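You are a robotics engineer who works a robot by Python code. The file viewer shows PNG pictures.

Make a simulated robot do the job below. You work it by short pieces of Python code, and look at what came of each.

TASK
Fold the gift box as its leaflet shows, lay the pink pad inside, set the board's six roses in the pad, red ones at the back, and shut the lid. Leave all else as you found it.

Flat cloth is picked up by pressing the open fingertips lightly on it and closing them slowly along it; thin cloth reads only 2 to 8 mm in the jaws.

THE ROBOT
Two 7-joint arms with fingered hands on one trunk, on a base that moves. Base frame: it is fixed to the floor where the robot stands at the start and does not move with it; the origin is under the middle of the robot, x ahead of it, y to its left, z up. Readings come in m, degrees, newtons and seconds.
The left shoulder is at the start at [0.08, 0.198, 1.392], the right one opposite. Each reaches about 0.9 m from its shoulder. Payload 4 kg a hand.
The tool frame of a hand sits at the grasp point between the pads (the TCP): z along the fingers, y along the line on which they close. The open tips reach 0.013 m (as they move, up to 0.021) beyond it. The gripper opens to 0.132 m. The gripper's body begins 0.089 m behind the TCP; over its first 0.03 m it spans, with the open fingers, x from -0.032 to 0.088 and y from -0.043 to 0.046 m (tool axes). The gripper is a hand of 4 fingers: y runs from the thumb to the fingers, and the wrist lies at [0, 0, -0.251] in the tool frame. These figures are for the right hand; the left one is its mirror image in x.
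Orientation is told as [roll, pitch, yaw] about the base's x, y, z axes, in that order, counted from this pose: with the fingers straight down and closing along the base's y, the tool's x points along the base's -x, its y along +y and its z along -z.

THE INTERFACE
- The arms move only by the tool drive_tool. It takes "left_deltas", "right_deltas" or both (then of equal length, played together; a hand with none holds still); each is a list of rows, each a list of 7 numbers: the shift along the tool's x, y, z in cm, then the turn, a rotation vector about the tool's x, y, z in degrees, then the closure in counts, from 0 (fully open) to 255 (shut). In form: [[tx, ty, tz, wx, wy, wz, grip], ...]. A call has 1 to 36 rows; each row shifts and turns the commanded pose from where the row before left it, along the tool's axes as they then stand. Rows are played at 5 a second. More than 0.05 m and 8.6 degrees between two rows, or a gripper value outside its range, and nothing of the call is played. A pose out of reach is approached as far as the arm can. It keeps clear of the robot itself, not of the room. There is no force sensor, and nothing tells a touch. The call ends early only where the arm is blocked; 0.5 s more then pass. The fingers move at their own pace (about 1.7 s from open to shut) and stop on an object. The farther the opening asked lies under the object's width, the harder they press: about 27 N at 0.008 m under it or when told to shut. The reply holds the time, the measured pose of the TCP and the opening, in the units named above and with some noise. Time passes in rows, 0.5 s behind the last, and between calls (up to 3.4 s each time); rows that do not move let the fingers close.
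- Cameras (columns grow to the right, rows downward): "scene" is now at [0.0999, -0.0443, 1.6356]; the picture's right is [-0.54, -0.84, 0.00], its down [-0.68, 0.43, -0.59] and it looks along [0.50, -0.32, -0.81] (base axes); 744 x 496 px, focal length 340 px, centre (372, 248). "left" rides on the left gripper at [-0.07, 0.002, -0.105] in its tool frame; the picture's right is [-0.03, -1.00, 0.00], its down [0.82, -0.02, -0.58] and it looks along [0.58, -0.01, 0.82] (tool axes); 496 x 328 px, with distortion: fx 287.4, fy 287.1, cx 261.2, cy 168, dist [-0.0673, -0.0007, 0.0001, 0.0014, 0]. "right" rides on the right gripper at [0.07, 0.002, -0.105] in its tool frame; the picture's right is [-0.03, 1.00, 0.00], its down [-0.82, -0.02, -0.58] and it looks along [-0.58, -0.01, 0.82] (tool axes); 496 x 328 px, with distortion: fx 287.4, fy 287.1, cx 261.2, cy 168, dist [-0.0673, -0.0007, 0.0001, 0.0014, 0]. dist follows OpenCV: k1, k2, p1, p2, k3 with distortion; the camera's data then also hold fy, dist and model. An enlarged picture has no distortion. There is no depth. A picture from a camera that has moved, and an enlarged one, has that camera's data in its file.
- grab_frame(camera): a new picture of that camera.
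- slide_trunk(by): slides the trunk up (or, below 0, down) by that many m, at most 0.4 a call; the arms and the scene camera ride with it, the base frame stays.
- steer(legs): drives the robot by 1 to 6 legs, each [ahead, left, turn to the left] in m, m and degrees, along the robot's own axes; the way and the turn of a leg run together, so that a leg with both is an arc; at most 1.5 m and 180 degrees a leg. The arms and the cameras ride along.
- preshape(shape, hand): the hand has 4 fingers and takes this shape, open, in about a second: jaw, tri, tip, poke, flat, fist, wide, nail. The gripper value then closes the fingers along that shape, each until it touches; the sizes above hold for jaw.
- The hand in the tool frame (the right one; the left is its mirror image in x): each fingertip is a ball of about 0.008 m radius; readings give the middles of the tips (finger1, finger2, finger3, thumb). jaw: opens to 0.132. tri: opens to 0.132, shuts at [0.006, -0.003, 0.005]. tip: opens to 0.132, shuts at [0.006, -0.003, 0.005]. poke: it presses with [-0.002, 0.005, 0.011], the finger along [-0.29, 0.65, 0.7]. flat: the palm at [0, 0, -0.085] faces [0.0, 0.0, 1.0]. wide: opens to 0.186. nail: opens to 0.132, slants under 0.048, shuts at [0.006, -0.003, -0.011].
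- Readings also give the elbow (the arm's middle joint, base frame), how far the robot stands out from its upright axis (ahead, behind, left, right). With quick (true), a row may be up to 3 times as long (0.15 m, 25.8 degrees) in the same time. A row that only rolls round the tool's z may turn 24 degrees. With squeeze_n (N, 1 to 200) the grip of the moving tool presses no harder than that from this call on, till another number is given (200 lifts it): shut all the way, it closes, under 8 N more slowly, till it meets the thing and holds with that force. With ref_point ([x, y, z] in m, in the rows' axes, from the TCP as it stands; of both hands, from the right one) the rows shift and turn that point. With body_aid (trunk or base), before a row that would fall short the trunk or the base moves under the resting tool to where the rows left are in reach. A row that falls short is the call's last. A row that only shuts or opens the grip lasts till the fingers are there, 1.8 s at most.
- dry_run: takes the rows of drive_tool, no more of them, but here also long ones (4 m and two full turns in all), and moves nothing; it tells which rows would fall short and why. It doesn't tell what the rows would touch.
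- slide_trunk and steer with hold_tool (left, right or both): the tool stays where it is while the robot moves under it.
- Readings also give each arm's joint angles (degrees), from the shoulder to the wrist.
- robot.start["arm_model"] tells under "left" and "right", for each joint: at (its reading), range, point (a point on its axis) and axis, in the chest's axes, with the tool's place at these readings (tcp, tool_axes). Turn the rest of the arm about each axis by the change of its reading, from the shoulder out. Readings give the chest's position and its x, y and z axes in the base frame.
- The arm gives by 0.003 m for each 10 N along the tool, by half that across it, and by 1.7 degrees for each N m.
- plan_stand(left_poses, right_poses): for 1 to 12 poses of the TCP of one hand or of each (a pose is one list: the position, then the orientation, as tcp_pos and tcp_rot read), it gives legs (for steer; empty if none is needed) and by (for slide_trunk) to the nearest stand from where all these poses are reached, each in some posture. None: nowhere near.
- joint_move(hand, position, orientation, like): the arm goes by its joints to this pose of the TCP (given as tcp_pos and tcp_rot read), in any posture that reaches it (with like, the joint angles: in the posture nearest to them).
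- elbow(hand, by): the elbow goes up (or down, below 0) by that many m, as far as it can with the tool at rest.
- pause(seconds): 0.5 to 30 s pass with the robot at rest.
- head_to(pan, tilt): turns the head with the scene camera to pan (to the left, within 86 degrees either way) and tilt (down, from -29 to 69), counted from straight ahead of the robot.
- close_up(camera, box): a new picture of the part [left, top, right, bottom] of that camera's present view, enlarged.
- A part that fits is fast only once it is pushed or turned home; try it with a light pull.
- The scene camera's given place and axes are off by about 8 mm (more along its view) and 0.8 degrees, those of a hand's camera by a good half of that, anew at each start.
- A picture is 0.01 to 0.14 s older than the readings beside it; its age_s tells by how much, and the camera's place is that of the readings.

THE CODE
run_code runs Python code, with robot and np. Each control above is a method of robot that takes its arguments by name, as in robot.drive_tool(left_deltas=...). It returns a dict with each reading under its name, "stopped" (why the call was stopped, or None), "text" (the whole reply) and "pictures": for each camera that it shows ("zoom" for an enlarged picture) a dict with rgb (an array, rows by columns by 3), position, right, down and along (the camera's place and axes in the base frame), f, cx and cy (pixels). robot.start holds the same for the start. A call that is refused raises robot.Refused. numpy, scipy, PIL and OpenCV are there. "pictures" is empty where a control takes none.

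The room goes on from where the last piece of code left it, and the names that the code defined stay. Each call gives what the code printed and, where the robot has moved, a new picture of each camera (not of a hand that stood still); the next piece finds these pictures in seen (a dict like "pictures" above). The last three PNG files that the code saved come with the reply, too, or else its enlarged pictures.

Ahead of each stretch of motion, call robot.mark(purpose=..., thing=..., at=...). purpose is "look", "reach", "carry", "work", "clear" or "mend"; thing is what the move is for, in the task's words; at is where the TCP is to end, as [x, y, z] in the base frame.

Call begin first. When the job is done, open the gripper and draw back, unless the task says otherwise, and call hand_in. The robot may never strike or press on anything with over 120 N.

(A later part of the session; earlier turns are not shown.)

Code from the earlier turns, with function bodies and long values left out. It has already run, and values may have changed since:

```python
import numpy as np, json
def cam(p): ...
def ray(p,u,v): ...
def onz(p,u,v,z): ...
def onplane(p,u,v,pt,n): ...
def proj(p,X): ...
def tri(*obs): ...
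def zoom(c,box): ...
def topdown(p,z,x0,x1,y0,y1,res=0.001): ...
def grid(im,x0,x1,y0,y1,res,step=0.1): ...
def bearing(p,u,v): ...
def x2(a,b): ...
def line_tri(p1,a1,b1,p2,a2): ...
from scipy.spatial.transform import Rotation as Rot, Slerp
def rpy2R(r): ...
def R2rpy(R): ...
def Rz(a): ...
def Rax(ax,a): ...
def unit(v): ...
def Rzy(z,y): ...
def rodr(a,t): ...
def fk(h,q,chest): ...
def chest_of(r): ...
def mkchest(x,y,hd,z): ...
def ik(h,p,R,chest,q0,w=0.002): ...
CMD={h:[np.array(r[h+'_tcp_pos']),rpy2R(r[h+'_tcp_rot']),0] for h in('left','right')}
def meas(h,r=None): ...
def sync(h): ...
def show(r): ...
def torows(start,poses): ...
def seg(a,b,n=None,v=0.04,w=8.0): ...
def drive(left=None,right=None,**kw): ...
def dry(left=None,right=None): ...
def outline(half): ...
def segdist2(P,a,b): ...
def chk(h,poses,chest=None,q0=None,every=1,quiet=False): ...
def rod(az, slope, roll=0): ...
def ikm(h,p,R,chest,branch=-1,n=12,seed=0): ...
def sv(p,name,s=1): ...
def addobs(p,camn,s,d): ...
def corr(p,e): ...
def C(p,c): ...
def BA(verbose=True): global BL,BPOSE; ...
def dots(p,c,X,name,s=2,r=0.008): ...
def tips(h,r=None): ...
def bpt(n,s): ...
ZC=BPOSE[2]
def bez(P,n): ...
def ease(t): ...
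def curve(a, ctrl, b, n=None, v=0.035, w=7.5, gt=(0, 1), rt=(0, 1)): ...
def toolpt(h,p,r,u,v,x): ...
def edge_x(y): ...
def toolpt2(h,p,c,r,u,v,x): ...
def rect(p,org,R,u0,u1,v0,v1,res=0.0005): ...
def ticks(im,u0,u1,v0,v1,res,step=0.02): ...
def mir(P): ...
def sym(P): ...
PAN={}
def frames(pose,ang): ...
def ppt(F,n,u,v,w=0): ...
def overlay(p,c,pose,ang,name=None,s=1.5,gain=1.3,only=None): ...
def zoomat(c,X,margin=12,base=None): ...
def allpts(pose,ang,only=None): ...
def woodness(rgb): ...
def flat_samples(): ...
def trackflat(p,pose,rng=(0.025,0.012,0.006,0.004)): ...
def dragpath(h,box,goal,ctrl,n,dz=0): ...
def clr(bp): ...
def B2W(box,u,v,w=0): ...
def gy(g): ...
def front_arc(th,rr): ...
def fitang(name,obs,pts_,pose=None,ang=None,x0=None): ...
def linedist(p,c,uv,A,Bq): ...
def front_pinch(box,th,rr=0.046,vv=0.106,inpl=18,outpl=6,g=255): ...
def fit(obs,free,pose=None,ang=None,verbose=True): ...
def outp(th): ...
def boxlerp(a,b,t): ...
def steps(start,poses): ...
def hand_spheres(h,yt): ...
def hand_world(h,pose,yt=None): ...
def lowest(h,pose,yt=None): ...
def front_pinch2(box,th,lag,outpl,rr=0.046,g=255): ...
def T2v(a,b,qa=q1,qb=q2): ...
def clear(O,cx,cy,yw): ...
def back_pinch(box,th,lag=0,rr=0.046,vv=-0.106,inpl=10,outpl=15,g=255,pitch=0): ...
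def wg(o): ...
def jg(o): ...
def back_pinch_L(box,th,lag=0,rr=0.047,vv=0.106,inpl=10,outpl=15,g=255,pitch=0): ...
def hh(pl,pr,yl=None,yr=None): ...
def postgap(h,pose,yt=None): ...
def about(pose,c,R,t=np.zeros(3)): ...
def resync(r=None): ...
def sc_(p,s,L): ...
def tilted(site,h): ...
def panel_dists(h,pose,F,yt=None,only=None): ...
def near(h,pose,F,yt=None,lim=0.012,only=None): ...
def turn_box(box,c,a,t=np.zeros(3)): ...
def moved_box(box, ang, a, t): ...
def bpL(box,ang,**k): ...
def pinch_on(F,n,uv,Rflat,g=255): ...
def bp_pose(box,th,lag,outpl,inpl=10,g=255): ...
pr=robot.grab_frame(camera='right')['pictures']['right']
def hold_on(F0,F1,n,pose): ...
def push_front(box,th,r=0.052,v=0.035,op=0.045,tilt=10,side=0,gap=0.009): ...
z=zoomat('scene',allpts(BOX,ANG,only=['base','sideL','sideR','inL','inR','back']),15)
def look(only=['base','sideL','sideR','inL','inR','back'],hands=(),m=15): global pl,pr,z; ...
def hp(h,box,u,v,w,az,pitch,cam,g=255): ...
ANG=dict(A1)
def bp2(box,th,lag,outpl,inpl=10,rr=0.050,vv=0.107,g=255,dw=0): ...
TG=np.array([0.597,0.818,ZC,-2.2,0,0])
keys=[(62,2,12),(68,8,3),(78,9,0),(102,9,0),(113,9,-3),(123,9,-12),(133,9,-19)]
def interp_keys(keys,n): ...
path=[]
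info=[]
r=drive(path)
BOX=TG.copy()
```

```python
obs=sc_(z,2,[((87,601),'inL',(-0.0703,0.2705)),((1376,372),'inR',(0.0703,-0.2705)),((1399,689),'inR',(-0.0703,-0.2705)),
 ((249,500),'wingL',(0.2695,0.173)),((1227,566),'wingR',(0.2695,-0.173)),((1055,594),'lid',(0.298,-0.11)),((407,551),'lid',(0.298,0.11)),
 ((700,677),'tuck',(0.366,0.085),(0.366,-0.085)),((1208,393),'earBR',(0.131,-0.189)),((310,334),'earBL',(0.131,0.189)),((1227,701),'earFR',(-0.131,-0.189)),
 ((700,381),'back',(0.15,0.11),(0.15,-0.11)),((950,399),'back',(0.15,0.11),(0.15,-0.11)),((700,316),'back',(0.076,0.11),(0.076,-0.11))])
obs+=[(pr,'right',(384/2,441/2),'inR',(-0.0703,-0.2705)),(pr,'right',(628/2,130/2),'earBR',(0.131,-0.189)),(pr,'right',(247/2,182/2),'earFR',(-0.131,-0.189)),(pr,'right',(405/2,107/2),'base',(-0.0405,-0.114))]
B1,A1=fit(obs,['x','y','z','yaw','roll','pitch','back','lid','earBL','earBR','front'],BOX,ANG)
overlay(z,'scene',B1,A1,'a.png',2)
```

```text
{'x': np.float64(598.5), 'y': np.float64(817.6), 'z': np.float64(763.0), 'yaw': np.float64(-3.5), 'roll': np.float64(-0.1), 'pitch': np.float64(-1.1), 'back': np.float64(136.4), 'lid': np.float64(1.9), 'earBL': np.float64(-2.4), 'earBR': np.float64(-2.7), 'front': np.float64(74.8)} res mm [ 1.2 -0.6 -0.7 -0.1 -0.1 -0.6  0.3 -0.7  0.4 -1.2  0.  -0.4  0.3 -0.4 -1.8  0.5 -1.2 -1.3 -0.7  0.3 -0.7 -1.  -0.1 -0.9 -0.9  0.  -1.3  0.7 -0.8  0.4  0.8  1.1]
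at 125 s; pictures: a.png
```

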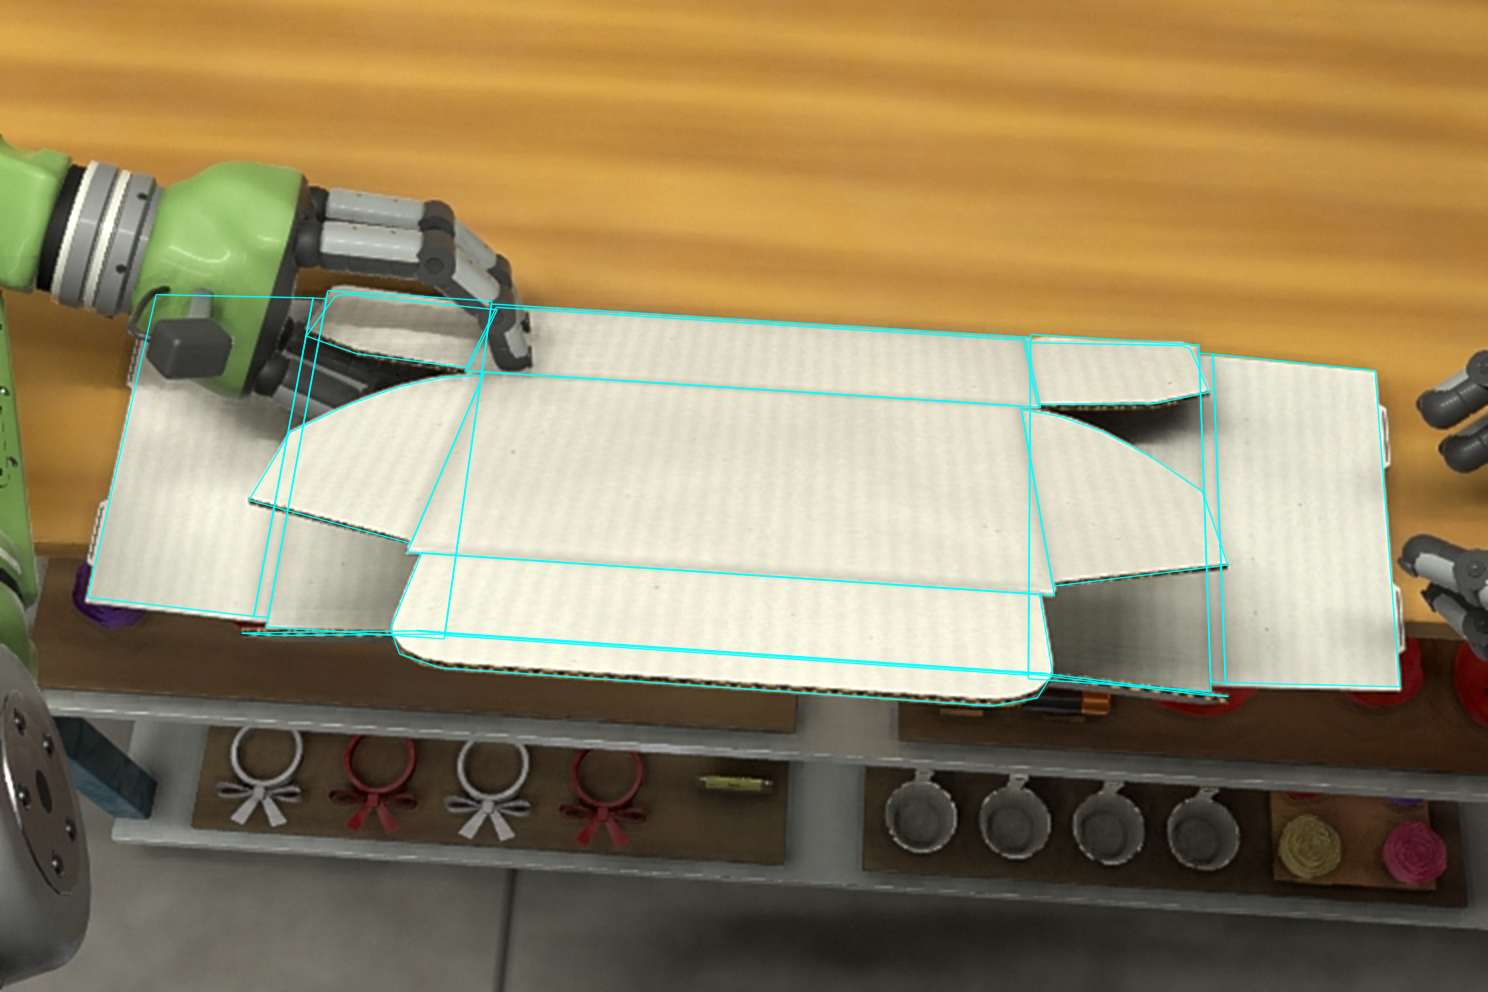

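```python
path=[bp2(TG,140.5,8,-24.5,rr=0.0484,dw=0.001)]
path=seg(CMD['left'],path[0],n=2)
robot.mark(purpose='work',thing='gift box back wall',at=[float(x) for x in path[-1][0]])
r=drive(path)
BOX=B1.copy(); BOX[4:]=0; BOX[2]=ZC; ANG=dict(A1); ANG.update(back=142,lid=1)
look(only=None,hands=['left','right'])
print(r['left_fingertips'])
```

```text
t 126.1 stopped: None base [0.1914, 0.8144, 0.5] chest z 1.2973
  left [0.6427 0.9234 0.7958] [60.6, -32.4, -170.5] open 0.0003 | err mm [ 3.6 -0.1  4.9] deg 1.9 q [18.5, 15.0, 2.7, 63.1, 114.4, -140.8, -19.9]
  right [0.56   0.5448 0.8467] [0.1, 59.9, -105.0] open 0.0447 | err mm [-0.6 -1.6 -0.2] deg 0.1 q [51.1, -27.7, 73.6, 34.9, 114.8, -152.7, 36.1]
[[-0.0182, 0.0101, 0.0028], [0.0177, 0.004, 0.0041], [0.0184, -0.0088, 0.0068], [-0.019, -0.0046, 0.0039]]
at 126 s; pictures: scene, left, a.png, b.png, c.png
```

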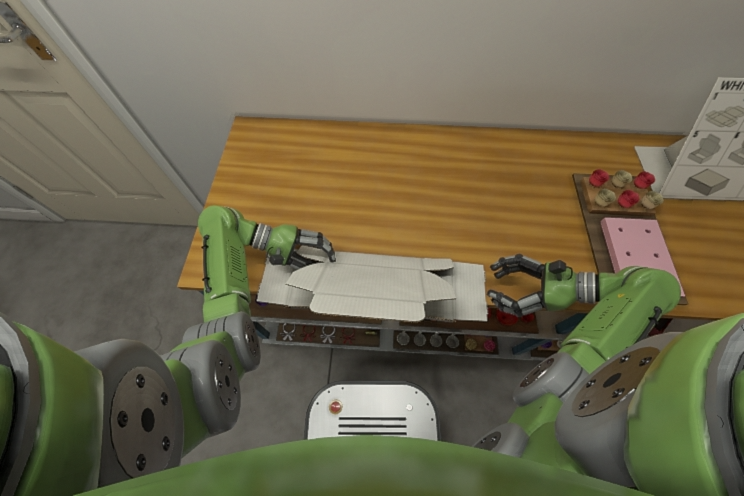

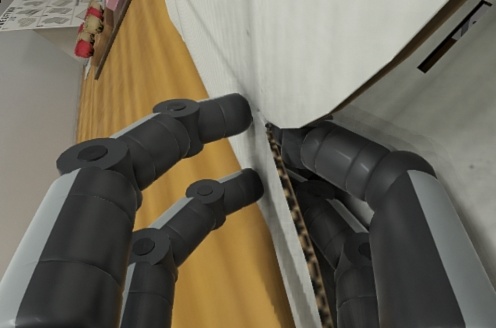

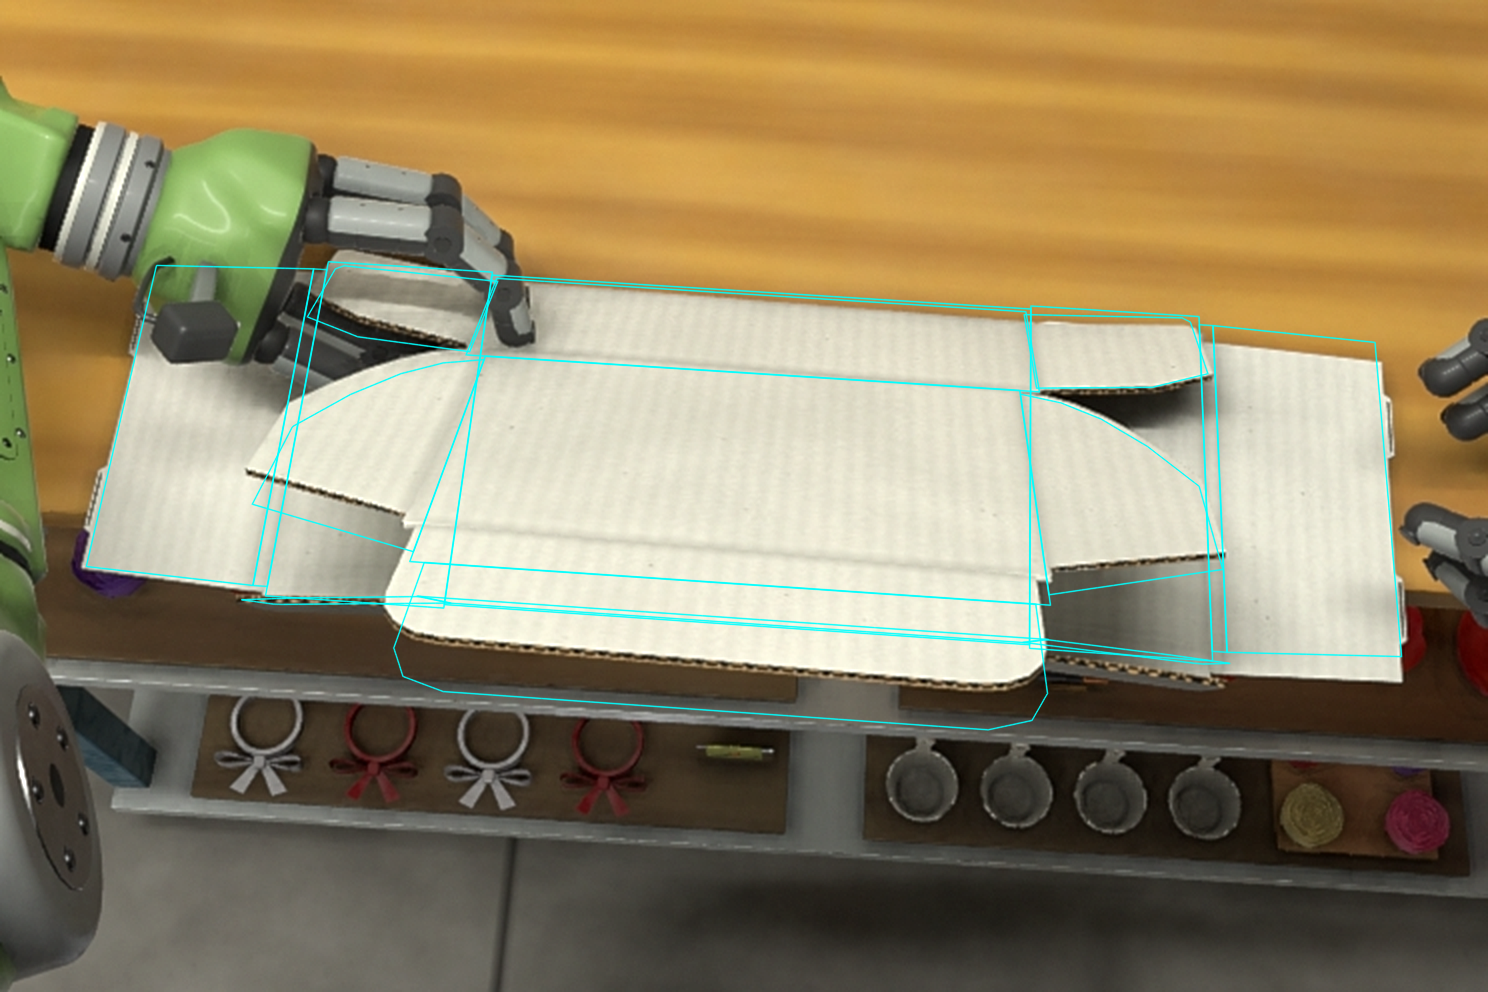

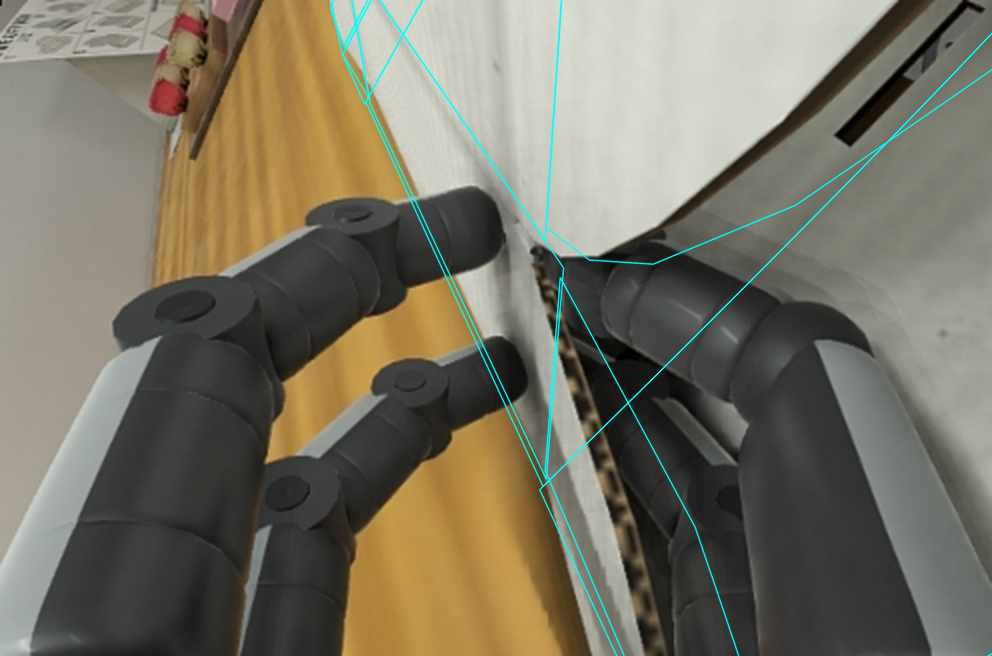

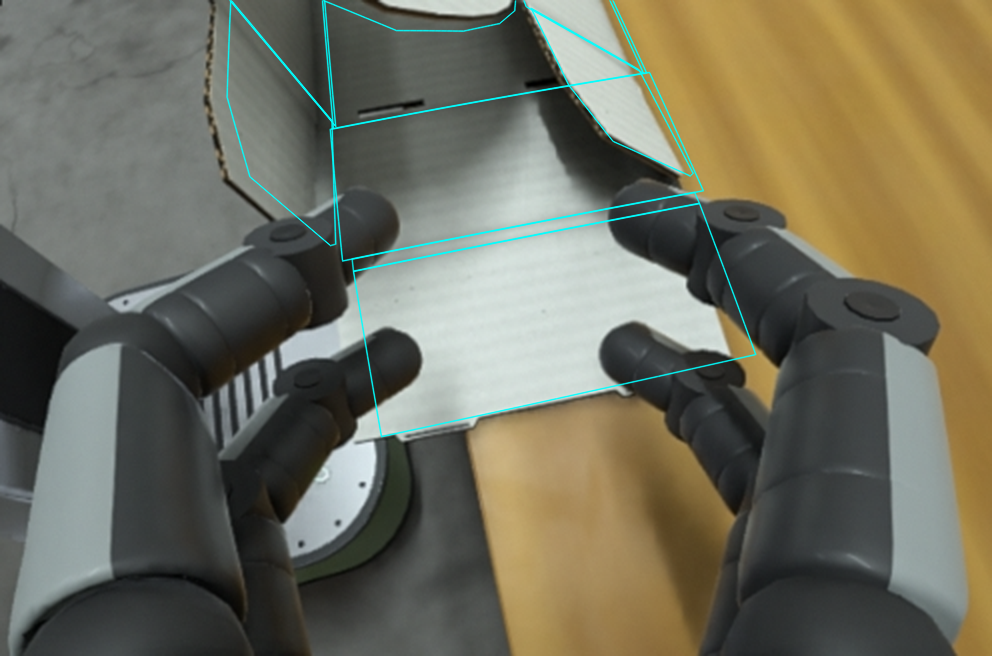

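```python
TG=np.array([0.598,0.818,ZC,-2.6,0,0])
keys=[(137,9,-23),(128,6,-15),(118,4,-6),(108,3,-1),(90,1,0)]
L=[bp2(TG,th,lag,op,rr=0.0484,dw=0.001) for th,lag,op in interp_keys(keys,9)]
pre=hp('right',TG,-0.006,.215,.040,0,25,0,g=0)
Rr=curve(CMD['right'],[],pre,n=9,gt=(0,0.3))
steps(CMD['left'],L); steps(CMD['right'],Rr); o=chk('right',Rr,every=4)
for (th,_,_),p in zip(interp_keys(keys,9),Rr):
    print(round(th),near('right',p,frames(TG,{'back':th,'front':77}),yt=0.008+0.093*(1-p[2]/255),lim=0.02))
robot.mark(purpose='work',thing='gift box back wall',at=[float(x) for x in L[-1][0]])
r=drive(L,Rr)
BOX=TG.copy(); ANG.update(back=90,lid=0,front=77,earBL=-4,earBR=-2,earFL=-4,earFR=-3)
look(only=None,hands=['left','right'])
print(r['right_fingertips'])
```

```text
max step cm 0.8 deg 8.8
max step cm 1.1 deg 1.5
0 [0.562 0.551 0.844] q [  50  -25   72   34  115 -153   35] e 0.0mm 0.0 post 0.840 dq 2 elbow [0.32 0.56 1.06] wr [0.51 0.34 0.97]
4 [0.573 0.579 0.821] q [  44  -19   63   32  113 -150   31] e 0.0mm 0.0 post 0.866 dq 2 elbow [0.33 0.56 1.04] wr [0.54 0.36 0.94]
8 [0.582 0.603 0.802] q [  39  -12   55   29  112 -147   26] e 0.0mm 0.0 post 0.891 dq 2 elbow [0.35 0.55 1.03] wr [0.57 0.38 0.91]
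133 {}
128 {}
124 {}
119 {}
114 {}
108 {}
102 {}
96 {}
90 {}
Traceback (most recent call last):
  File "code108", line 10, in <module>
    r=drive(L,Rr)
  File "code10", line 63, in drive
    r=robot.drive_tool(**args,**kw)
Refused: row 1 steps farther than a row can; nothing moved
at 126 s; pictures: scene
```

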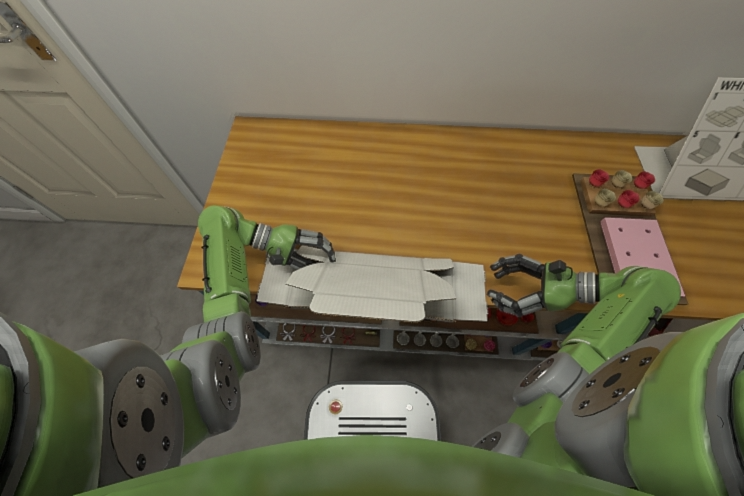

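```python
keys=[(140.5,8,-24.5),(128,6,-15),(118,4,-6),(108,3,-1),(90,1,0)]
L=[bp2(TG,th,lag,op,rr=0.0484,dw=0.001) for th,lag,op in interp_keys(keys,9)]
steps(CMD['left'],L)
robot.mark(purpose='work',thing='gift box back wall',at=[float(x) for x in L[-1][0]])
r=drive(L,Rr)
BOX=TG.copy(); ANG.update(back=90,lid=0,front=77,earBL=-4,earBR=-2,earFL=-4,earFR=-3)
look(only=None,hands=['left','right'])
print(r['right_fingertips'])
```

```text
max step cm 0.6 deg 7.1
t 128.6 stopped: None base [0.1914, 0.8144, 0.5] chest z 1.2972
  left [0.68   0.9209 0.8108] [9.7, -79.6, -102.5] open 0.0005 | err mm [ 2.2 -0.6  1.5] deg 0.9 q [20.0, 26.8, -0.1, 39.1, 120.9, -134.8, 19.4]
  right [0.5809 0.6027 0.8012] [0.2, 64.8, -92.3] open 0.1855 | err mm [-1.4 -0.8 -0.7] deg 0.2 q [39.4, -13.4, 56.8, 29.0, 112.0, -147.7, 25.9]
[[0.0184, 0.1012, -0.0123], [-0.0177, 0.1019, -0.0135], [-0.0184, -0.1018, -0.0131], [0.0187, -0.1007, -0.0143]]
at 129 s; pictures: scene, right, left, a.png, b.png, c.png
```

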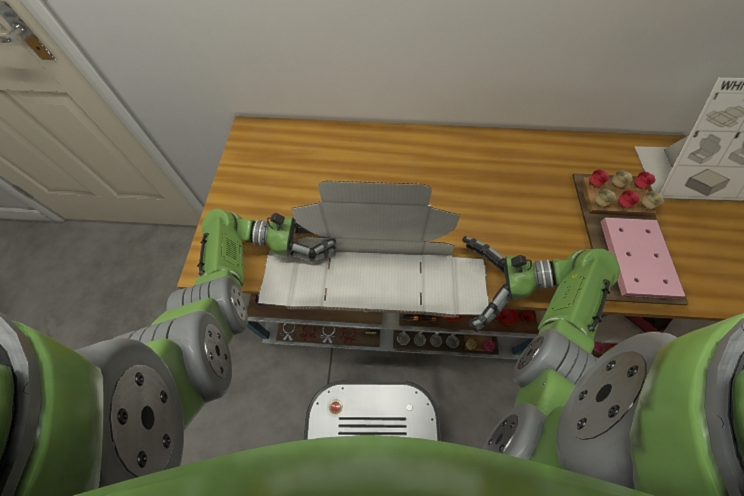

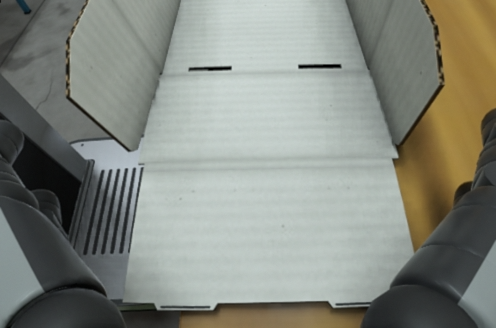

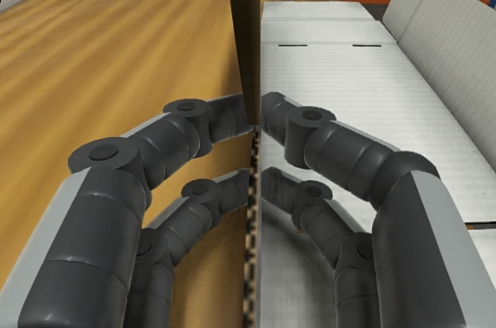

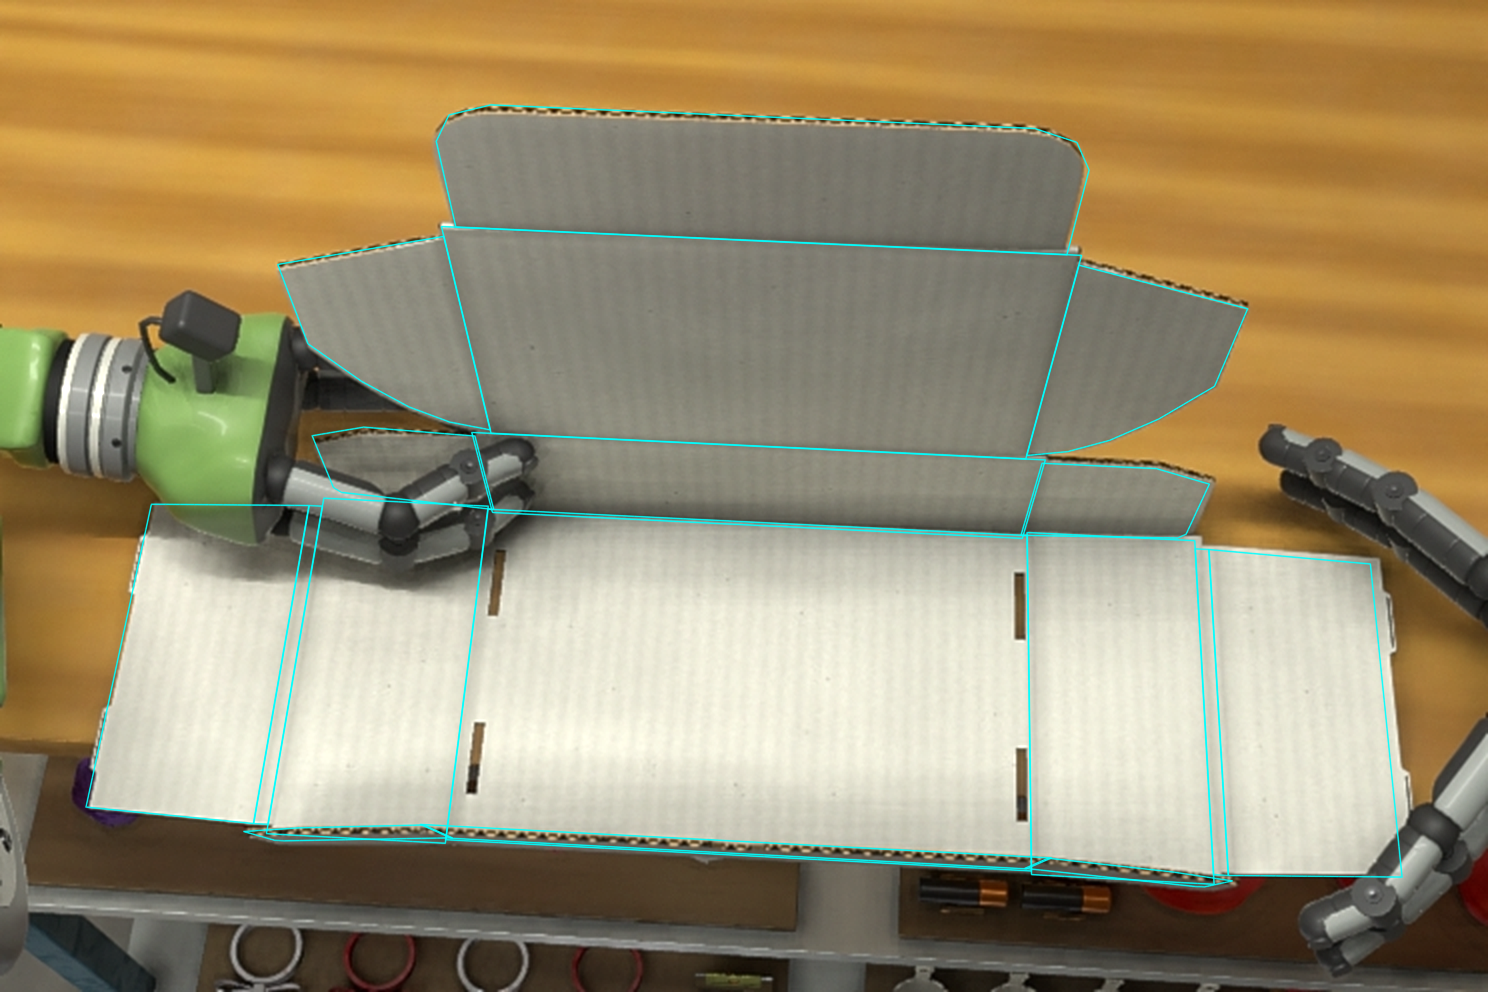

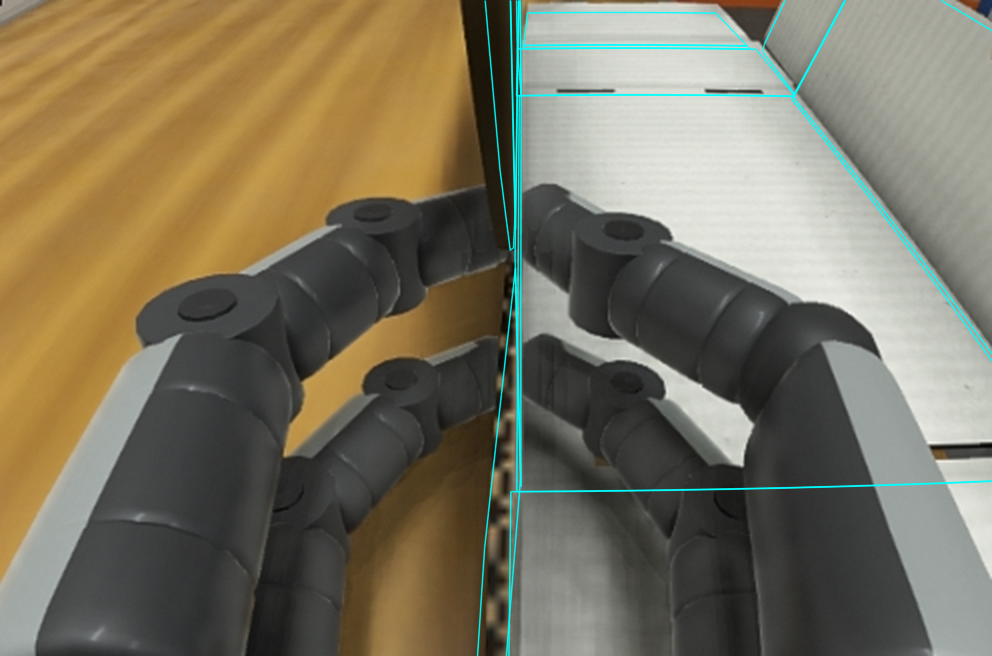

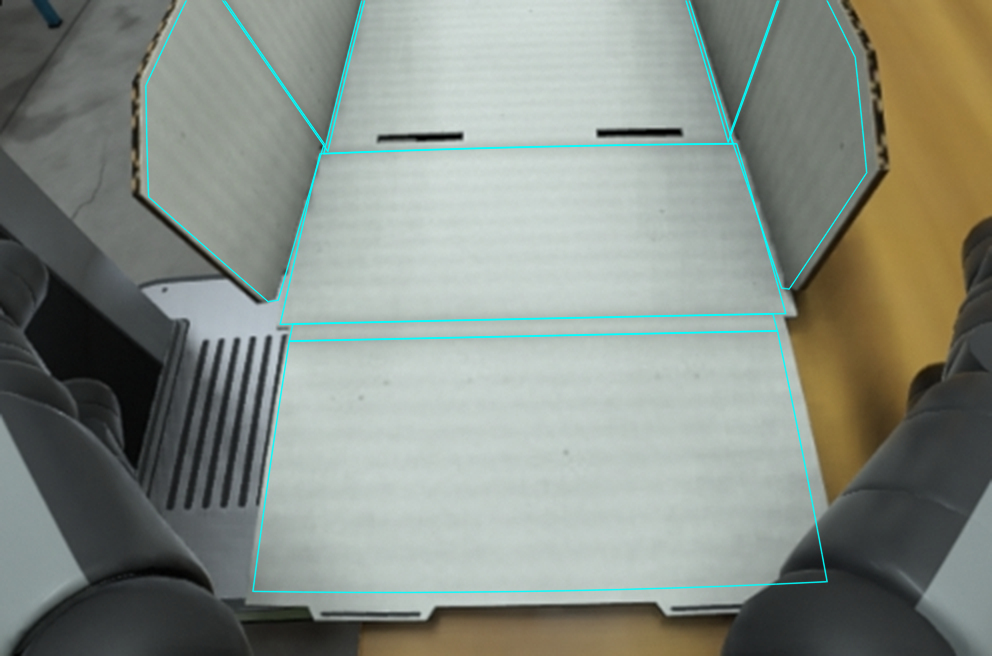

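```python
from scipy.optimize import minimize
def ytw(g): return 0.008+0.093*(1-g/255)
def sdist(X,rr,F,n):
    # signed distance of spheres to panel n, positive on the OUTER side; spheres off the polygon use edge distance
    L=(X-F[n][1])@F[n][0]; P=np.array(PAN[n][3]); d2=np.full(len(L),9.); ins=np.ones(len(L),bool)
    sg=np.sign(np.cross(P[1]-P[0],P[2]-P[1]))
    for a_,b_ in zip(P,np.roll(P,-1,0)):
        e=b_-a_; D=L[:,:2]-a_; t_=np.clip(D@e/(e@e),0,1); d2=np.minimum(d2,np.linalg.norm(D-t_[:,None]*e,axis=1)); ins&=(sg*(e[0]*D[:,1]-e[1]*D[:,0])>=0)
    w=-(L[:,2]+0.002)
    return np.where(ins,w,np.where(w>0,np.hypot(d2,w),np.hypot(d2,np.maximum(0,-w-0.002))))-rr,L
def simears(h,box,poses,rest=(77,70),fixback=None,kw=1/65.,m=0.29,x0=None,verbose=True):
    sfx='L' if h=='left' else 'R'; eF,eB='earF'+sfx,'earB'+sfx; s=1 if h=='left' else -1
    x=np.array(x0 if x0 is not None else [rest[0],fixback or rest[1],-3,-3.]); mx=np.array([0,0.]); out=[]
    for p in poses:
        X,rr,H=hand_world(h,p,ytw(p[2]))
        def cons(y):
            F=frames(box,{'front':y[0],'back':y[1],eF:y[2],eB:y[3]})
            a=sdist(X,rr,F,eF)[0].min(); b=sdist(X,rr,F,eB)[0].min()
            c1=ppt(F,eF,-0.079,s*0.186)[2]-box[2]; c2=ppt(F,eB,0.079,s*0.186)[2]-box[2]
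            return np.array([a,b,c1+0.001,c2+0.001])*1000
        def E(y):
            e=0.5*kw*(y[0]-rest[0])**2+(0.5*kw*(y[1]-rest[1])**2 if fixback is None else 5*(y[1]-fixback)**2)
            for j in(0,1):
                sb=min(65,max(8,0.52*mx[j])); r0=max(mx[j]-sb,-3) if mx[j]>8 else -3; d=y[2+j]-r0
                e+=m*(0.5*d*d/sb if d<sb else d-0.5*sb)+0.5*max(0,y[2+j]-135)**2*0.05
            return e+2*np.sum(np.minimum(cons(y),0)**2)
        x=minimize(E,x,method='Powell',options={'xtol':0.05,'ftol':1e-4,'direc':np.eye(4)*2}).x if False else minimize(E,x+np.array([0,0,4,4]),method='BFGS',options={'eps':1e-3,'maxiter':60}).x
        mx=np.maximum(mx,x[2:]); F=frames(box,{'front':x[0],'back':x[1],eF:x[2],eB:x[3]}); out.append(x.copy())
        if verbose:
            t=''
            for n in(eF,eB):
                d,L=sdist(X,rr,F,n); k=d.argmin(); t+=' %s d%.0f hand%s at(h%.0f r%.0f)'%(n,d[k]*1000,np.round(H[k,:3]*1000).astype(int),(abs(L[k,0])-0.076)*1000,(abs(L[k,1])-0.117)*1000)
            print(np.round(x).astype(int),t,'low %.3f'%lowest(h,p,ytw(p[2]))[0])
    return out
def earpath(h,box,K,u=0.0):
    return [hp(h,box,u,v,w,0,pt,0,g=wg(op)) for v,w,pt,op in K]
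K=[(.19,.04,25,.186),(.175,.04,25,.186),(.172,.04,25,.16),(.172,.04,25,.13),(.17,.04,25,.10),(.162,.04,25,.07),(.15,.04,25,.05),(.135,.04,25,.04),(.12,.038,25,.04),(.105,.036,25,.05),(.09,.035,25,.07),(.08,.035,25,.09),(.075,.035,25,.11),(.072,.035,25,.125)]
o=simears('right',BOX,earpath('right',BOX,K))
```

```text
[77 70 -1 -1]  earFR d6 hand[  18 -101  -12] at(h66 r76) earBR d4 hand[ 18 101 -12] at(h67 r76) low 0.020
[78 74  3  4]  earFR d2 hand[ 18 -96 -19] at(h68 r67) earBR d-0 hand[ 18  96 -19] at(h68 r67) low 0.020
[87 84  8 11]  earFR d0 hand[ 18 -82 -18] at(h65 r63) earBR d-0 hand[ 18  82 -18] at(h65 r63) low 0.017
[95 92 11 16]  earFR d-0 hand[-18 -72  -3] at(h26 r64) earBR d-0 hand[18 72 -3] at(h59 r49) low 0.013
[95 89 31 37]  earFR d-0 hand[ 18 -58   5] at(h57 r42) earBR d-0 hand[18 58  5] at(h55 r44) low 0.013
[89 77 57 63]  earFR d-0 hand[ 18 -43   5] at(h55 r46) earBR d-0 hand[18 43  5] at(h47 r54) low 0.013
[81 72 77 79]  earFR d-0 hand[ 18 -33   5] at(h48 r55) earBR d-0 hand[18 33  5] at(h40 r61) low 0.013
[76 69 93 93]  earFR d-0 hand[ 18 -28   4] at(h42 r59) earBR d-0 hand[18 28  4] at(h35 r64) low 0.013
[ 74  67 107 106]  earFR d-0 hand[ 18 -28   4] at(h38 r61) earBR d-0 hand[18 28  4] at(h31 r65) low 0.011
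[ 71  66 121 120]  earFR d-0 hand[ 18 -33   5] at(h35 r61) earBR d-0 hand[18 33  5] at(h29 r64) low 0.009
[ 67  63 137 135]  earFR d-0 hand[ 18 -43   5] at(h34 r63) earBR d-0 hand[18 43  5] at(h30 r64) low 0.008
[ 66  63 152 152]  earFR d-0 hand[-18 -53   5] at(h7 r43) earBR d-0 hand[-18  53   5] at(h5 r43) low 0.008
[ 57  54 164 163]  earFR d-1 hand[-18 -63   5] at(h8 r43) earBR d-1 hand[-18  63   5] at(h7 r43) low 0.008
[ 48  45 171 170]  earFR d-1 hand[-18 -70   5] at(h9 r44) earBR d-1 hand[-18  70   5] at(h8 r44) low 0.008
at 129 s; pictures: none, as the robot has not moved
```

```python
KE=[(.19,.033,21,.186),(.172,.030,18,.186),(.17,.030,18,.16),(.172,.032,18,.13),(.168,.034,18,.10),(.158,.036,18,.07),(.145,.038,18,.05),(.13,.04,18,.045),(.115,.04,18,.05),(.10,.04,18,.06),(.09,.04,18,.075),(.084,.04,18,.09)]
P_=earpath('right',BOX,KE)
o=simears('right',BOX,P_)
o=chk('right',P_,every=3)
```

```text
[77 71 -2 -1]  earFR d3 hand[  18 -101  -12] at(h59 r78) earBR d-0 hand[ 18 101 -12] at(h60 r78) low 0.012
[79 72  7  3]  earFR d-0 hand[ 18 -85 -32] at(h59 r80) earBR d-7 hand[ 18  90 -25] at(h58 r73) low 0.008
[89 48  8 36]  earFR d-0 hand[ 18 -78 -26] at(h56 r71) earBR d-0 hand[ 18  85 -11] at(h44 r63) low 0.006
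[94 79 13 27]  earFR d-0 hand[ 18 -72  -3] at(h51 r51) earBR d-0 hand[18 73  5] at(h47 r45) low 0.005
[95 86 31 40]  earFR d-0 hand[ 18 -58   5] at(h52 r42) earBR d-0 hand[18 58  5] at(h49 r45) low 0.007
[87 76 61 65]  earFR d-0 hand[ 18 -43   5] at(h51 r46) earBR d-0 hand[18 43  5] at(h43 r53) low 0.009
[80 72 81 82]  earFR d-0 hand[ 18 -33   5] at(h46 r54) earBR d-0 hand[18 33  5] at(h39 r60) low 0.011
[75 69 96 96]  earFR d-0 hand[ 18 -30   5] at(h43 r58) earBR d-0 hand[18 30  5] at(h37 r62) low 0.013
[ 72  66 111 109]  earFR d-0 hand[ 18 -33   5] at(h41 r59) earBR d-0 hand[18 33  5] at(h35 r62) low 0.013
[ 70  64 125 123]  earFR d-0 hand[ 18 -38   5] at(h40 r61) earBR d-0 hand[18 38  5] at(h35 r64) low 0.013
[ 71  66 138 137]  earFR d-0 hand[-18 -46   5] at(h11 r43) earBR d-0 hand[-18  46   5] at(h8 r44) low 0.013
[ 64  60 149 148]  earFR d-0 hand[-18 -53   5] at(h10 r43) earBR d-0 hand[-18  53   5] at(h8 r44) low 0.013
0 [0.589 0.628 0.795] q [  37  -10   51   28  113 -143   23] e 0.0mm 0.0 post 0.910 dq 6 elbow [0.36 0.55 1.03] wr [0.58 0.39 0.88]
3 [0.59  0.646 0.794] q [  35  -10   49   27  114 -142   21] e 0.0mm 0.0 post 0.923 dq 1 elbow [0.36 0.56 1.03] wr [0.58 0.41 0.87]
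6 [0.591 0.673 0.8  ] q [  31  -14   52   31  114 -138   22] e 0.0mm 0.0 post 0.949 dq 2 elbow [0.35 0.57 1.02] wr [0.58 0.43 0.88]
9 [0.593 0.718 0.802] q [  24  -19   53   36  111 -129   20] e 0.0mm 0.0 post 0.993 dq 3 elbow [0.33 0.59 1.02] wr [0.58 0.48 0.88]
11 [0.594 0.734 0.802] q [  22  -21   53   38  110 -125   19] e 0.0mm 0.0 post 1.009 dq 1 elbow [0.33 0.6  1.02] wr [0.58 0.5  0.88]
at 129 s; pictures: none, as the robot has not moved
```

```python
cap=hp('right',BOX,-0.006,.175,.032,0,18,0,g=wg(0.182))
Rr=seg(CMD['right'],cap,n=3)
robot.mark(purpose='reach',thing='gift box right ears',at=[float(x) for x in cap[0]])
r=drive(None,Rr)
look(only=['base','sideL','sideR','inL','inR','back'],hands=['right'])
print(r['right_fingertips'])
```

```text
t 130.2 stopped: None base [0.1913, 0.8144, 0.5] chest z 1.2972
  left [0.68   0.9209 0.8108] [9.7, -79.6, -102.6] open 0.0005 | err mm [ 2.2 -0.6  1.5] deg 0.9 q [20.0, 26.8, 0.0, 39.2, 120.9, -134.8, 19.4]
  right [0.5835 0.6428 0.7944] [0.2, 71.8, -92.2] open 0.1812 | err mm [-0.6 -0.7  0.5] deg 0.3 q [35.7, -11.7, 51.5, 27.0, 114.8, -143.1, 21.7]
[[0.0174, 0.0984, -0.0091], [-0.0182, 0.0998, -0.0113], [-0.018, -0.0983, -0.0095], [0.0192, -0.0993, -0.0135]]
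at 130 s; pictures: scene, right, a.png, c.png
```

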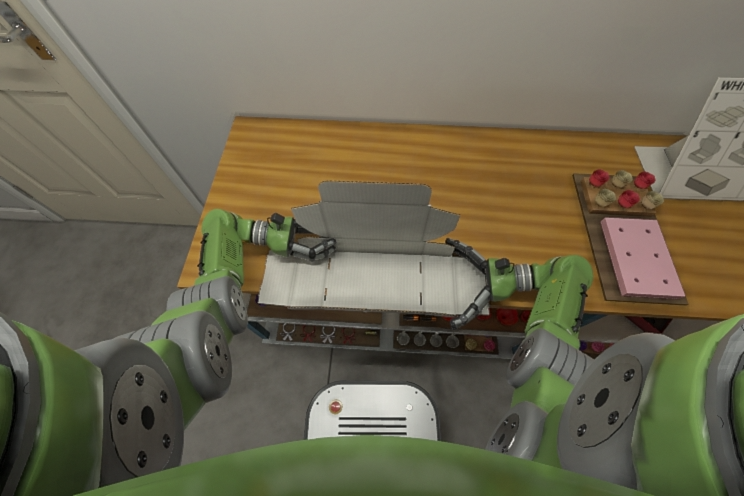

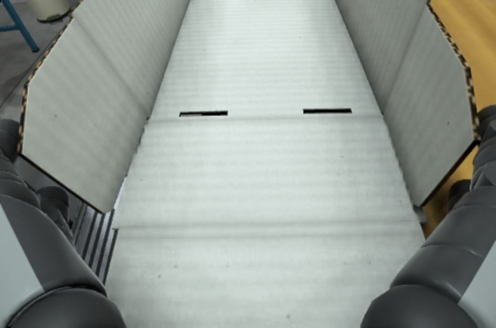

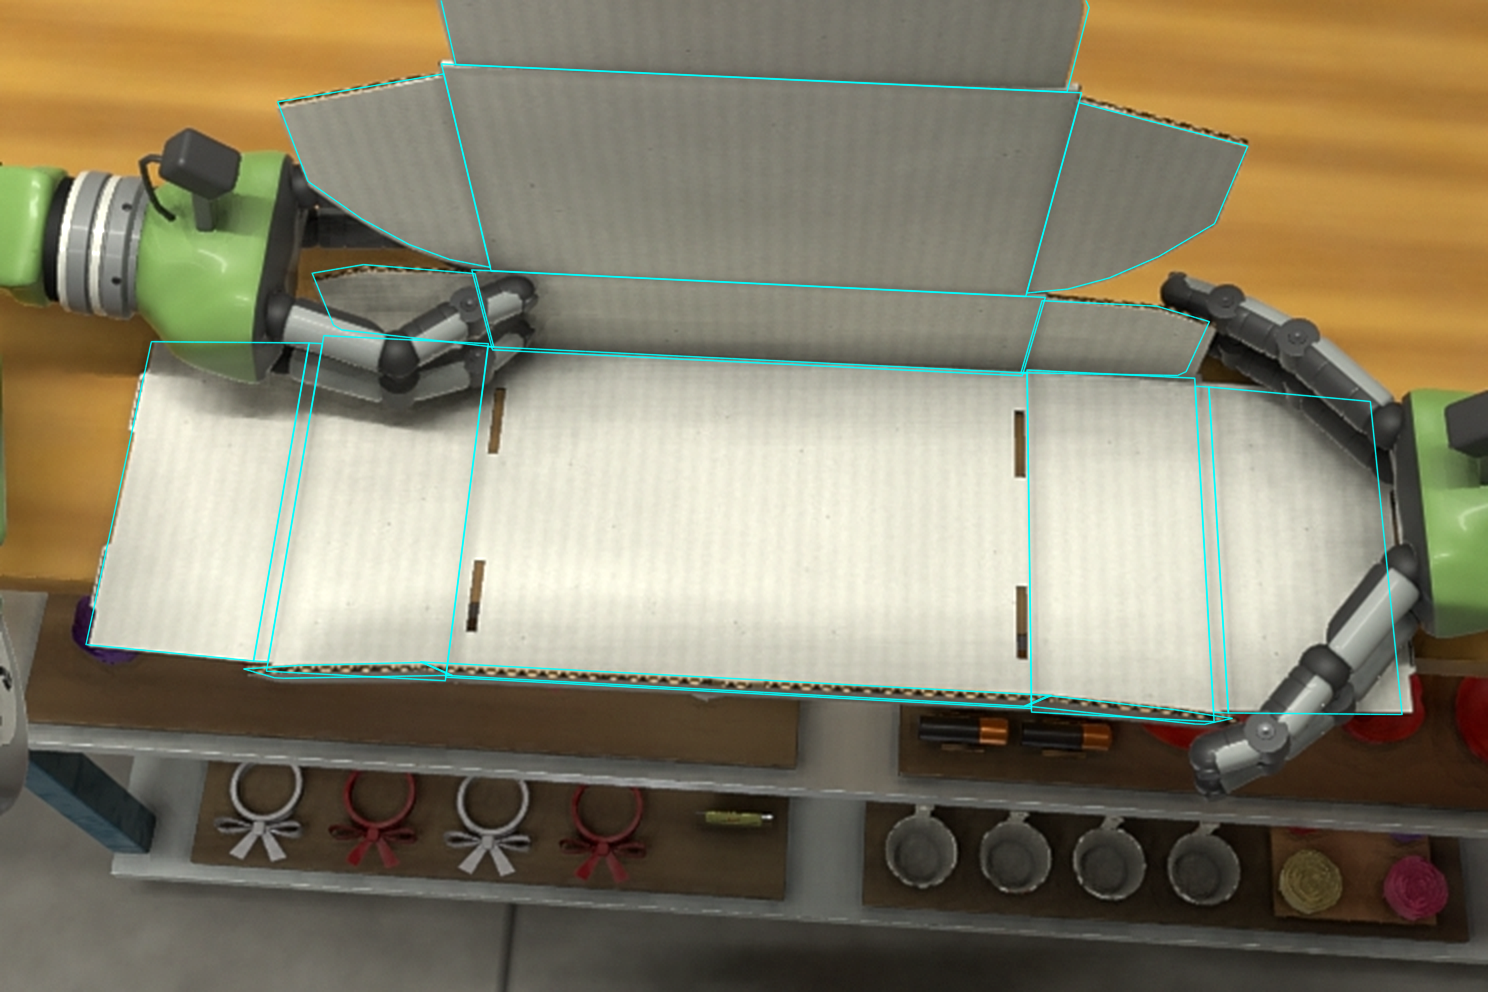

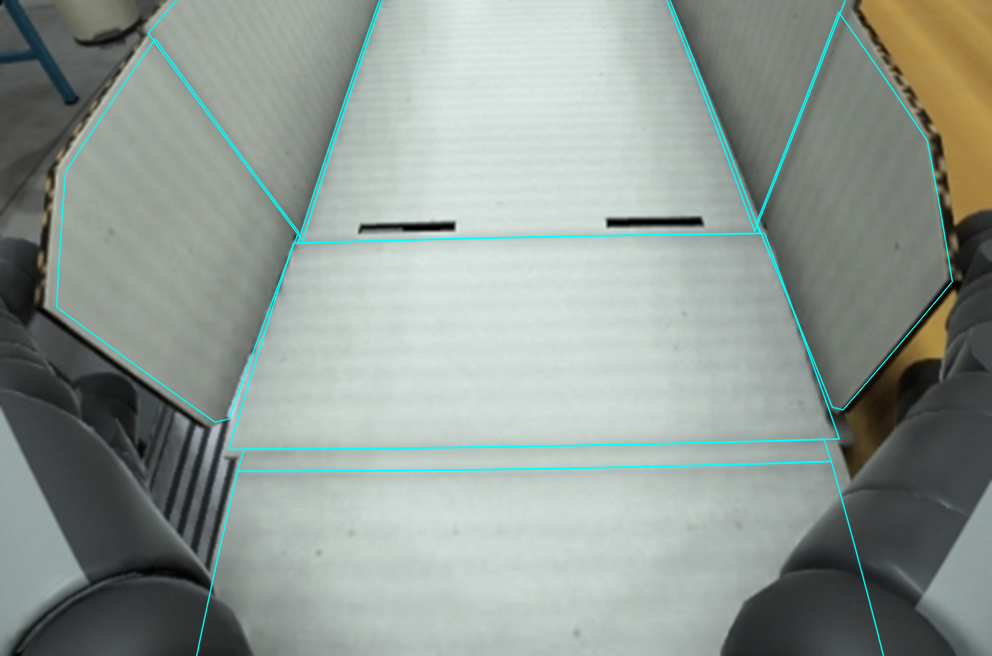

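```python
def presspose(h,box,u,v,pitch,az,cam,op,depth,wide=False):
    p=hp(h,box,u,v,0,az,pitch,cam,g=wg(op) if wide else jg(op))
    T=np.array([[sx,sy*(op/2+0.008),0.005] for sx in(-.018,.018) for sy in(-1,1)])@p[1].T
    return (p[0]+np.array([0,0,-T[:,2].min()+0.008-depth]),p[1],p[2])
def spline(poses,n):
    # smooth path through key poses, evenly spaced by a mixed measure of way and turn
    from scipy.interpolate import CubicSpline,PchipInterpolator
    from scipy.spatial.transform import RotationSpline
    P=np.array([p[0] for p in poses]); Rs=Rot.from_matrix([p[1] for p in poses]); G=[p[2] for p in poses]
    d=np.maximum(np.linalg.norm(np.diff(P,axis=0),axis=1)/0.04,np.degrees((Rs[:-1].inv()*Rs[1:]).magnitude())/7.5)+1e-3
    t=np.r_[0,np.cumsum(d)]; cs=PchipInterpolator(t,P); sl=Slerp(t,Rs)
    n=n or int(np.ceil(t[-1]*1.1)); tt=np.minimum(np.arange(1,n+1)/n*t[-1],t[-1])
    return [(cs(x),sl(x).as_matrix(),float(np.interp(x,t,G))) for x in tt]
g5=jg(0.05)
k0=tuple(CMD['left']); 
k1=(k0[0]+Rz(BOX[3])@np.array([0.003,0.012,0.0]),k0[1],g5)
k2=hp('left',BOX,0.078,0.20,0.055,0,13,0,g5)
k3=hp('left',BOX,0.035,0.222,0.062,6,24,0,g5)
k4=hp('left',BOX,-0.005,0.17,0.066,12,42,0,g5)
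k5=hp('left',BOX,-0.006,0.075,0.045,12,64,0,g5)
k6=presspose('left',BOX,-0.006,0.055,68,12,0,0.05,0.005)
L=[(k0[0]+(k1[0]-k0[0])*0.3,k0[1],g5),k1]+spline([k1,k2,k3,k4,k5],12)+seg(k5,k6,n=2)
steps(CMD['left'],L); o=chk('left',L,every=3)
for p in L:
    print(np.round(Rz(BOX[3]).T@(p[0]-BOX[:3]),3),[near('left',p,frames(BOX,dict(ANG,back=b)),lim=0.008) for b in(88,72)])
```

```text
max step cm 3.8 deg 5.7
0 [0.679 0.925 0.809] q [  20   29   -1   37  120 -134   18] e 0.0mm 0.0 post 1.449 dq 2 elbow [0.45 1.08 1.02] wr [0.69 1.17 0.85]
3 [0.685 1.001 0.815] q [  28   48  -12   19  112 -137    9] e 1.0mm 0.1 post 1.501 dq 10 elbow [0.49 1.14 1.07] wr [0.69 1.25 0.87]
6 [0.641 1.038 0.824] q [  35    7   24   51  122 -153   42] e 0.0mm 0.0 post 1.501 dq 12 elbow [0.38 1.09 1.01] wr [0.63 1.27 0.93]
9 [0.601 0.991 0.828] q [  28  -16   33   81  105 -142   49] e 0.0mm 0.0 post 1.482 dq 10 elbow [0.3  1.03 0.99] wr [0.57 1.18 0.99]
12 [0.596 0.922 0.815] q [   7  -21   31   95   78 -128   56] e 0.0mm 0.0 post 1.430 dq 9 elbow [0.27 1.01 0.98] wr [0.57 1.05 1.03]
15 [0.595 0.873 0.776] q [  -9  -18   27   94   60 -117   61] e 0.0mm 0.0 post 1.381 dq 4 elbow [0.28 1.01 0.98] wr [0.58 0.97 1.01]
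[0.076 0.111 0.047] [{}, {'back': (-1, (-18, 33, -3)), 'lid': (-1, (-18, 33, -3)), 'earBL': (2, (-18, 33, -3)), 'wingL': (0, (-18, 33, -3))}]
[0.078 0.119 0.047] [{}, {'back': (1, (-18, 33, -3)), 'lid': (1, (-18, 31, 5)), 'earBL': (2, (-18, 33, -3)), 'wingL': (2, (-18, 33, -3))}]
[0.079 0.157 0.05 ] [{}, {'earBL': (2, (-18, 31, 5))}]
[0.079 0.187 0.053] [{}, {'earBL': (7, (18, 31, 5))}]
[0.076 0.205 0.056] [{}, {}]
[0.054 0.218 0.06 ] [{}, {}]
[0.033 0.222 0.062] [{}, {}]
[0.017 0.212 0.064] [{}, {}]
[0.003 0.194 0.065] [{}, {}]
[-0.005  0.173  0.066] [{}, {}]
[-0.006  0.153  0.065] [{}, {}]
[-0.007  0.13   0.06 ] [{}, {}]
[-0.007  0.104  0.053] [{}, {}]
[-0.006  0.075  0.045] [{}, {}]
[-0.006  0.065  0.03 ] [{}, {}]
[-0.006  0.055  0.014] [{'base': (-5, (18, -31, 5))}, {'base': (-5, (18, -31, 5))}]
at 130 s; pictures: none, as the robot has not moved
```

```python
k2=hp('left',BOX,0.076,0.198,0.055,7,15,0,g5)
k3=hp('left',BOX,0.035,0.218,0.062,10,26,0,g5)
L=[(k0[0]+(k1[0]-k0[0])*0.3,k0[1],g5),k1]+spline([k1,k2,k3,k4,k5],11)+seg(k5,k6,n=2)
steps(CMD['left'],L); d=dry(L)
if 'every row is in reach' in d['text']:
    robot.mark(purpose='reach',thing='gift box floor',at=[float(x) for x in L[-1][0]])
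    r=drive(L)
    ANG['back']=80
    look(only=None,hands=['left','right'])
    print(r['left_fingertips'],tips('left'))
```

```text
max step cm 3.9 deg 5.9
every row is in reach
left fingertips at the last pose, as now bent (base frame): [[0.603, 0.857, 0.779], [0.596, 0.889, 0.765], [0.585, 0.887, 0.764], [0.591, 0.854, 0.778]]
t 133.8 stopped: None base [0.1913, 0.8145, 0.5] chest z 1.2956
  left [0.5953 0.8765 0.7846] [0.8, -22.0, -81.1] open 0.0501 | err mm [0.8 3.3 8.3] deg 0.8 q [-8.5, -15.8, 22.1, 99.1, 61.9, -120.3, 62.4]
  right [0.5817 0.6443 0.7947] [0.6, 71.8, -91.8] open 0.1818 | err mm [-2.4  0.8  0.8] deg 0.4 q [35.6, -11.5, 51.8, 26.6, 115.2, -143.5, 22.1]
[[-0.0182, 0.0302, 0.0034], [0.0178, 0.0337, 0.005], [0.0171, -0.0333, 0.0041], [-0.0191, -0.0326, 0.0048]] [[0.628  0.8634 0.7887]
 [0.6264 0.8964 0.7737]
 [0.5603 0.8853 0.774 ]
 [0.5662 0.852  0.7869]]
at 134 s; pictures: scene, left, a.png, b.png, c.png
```

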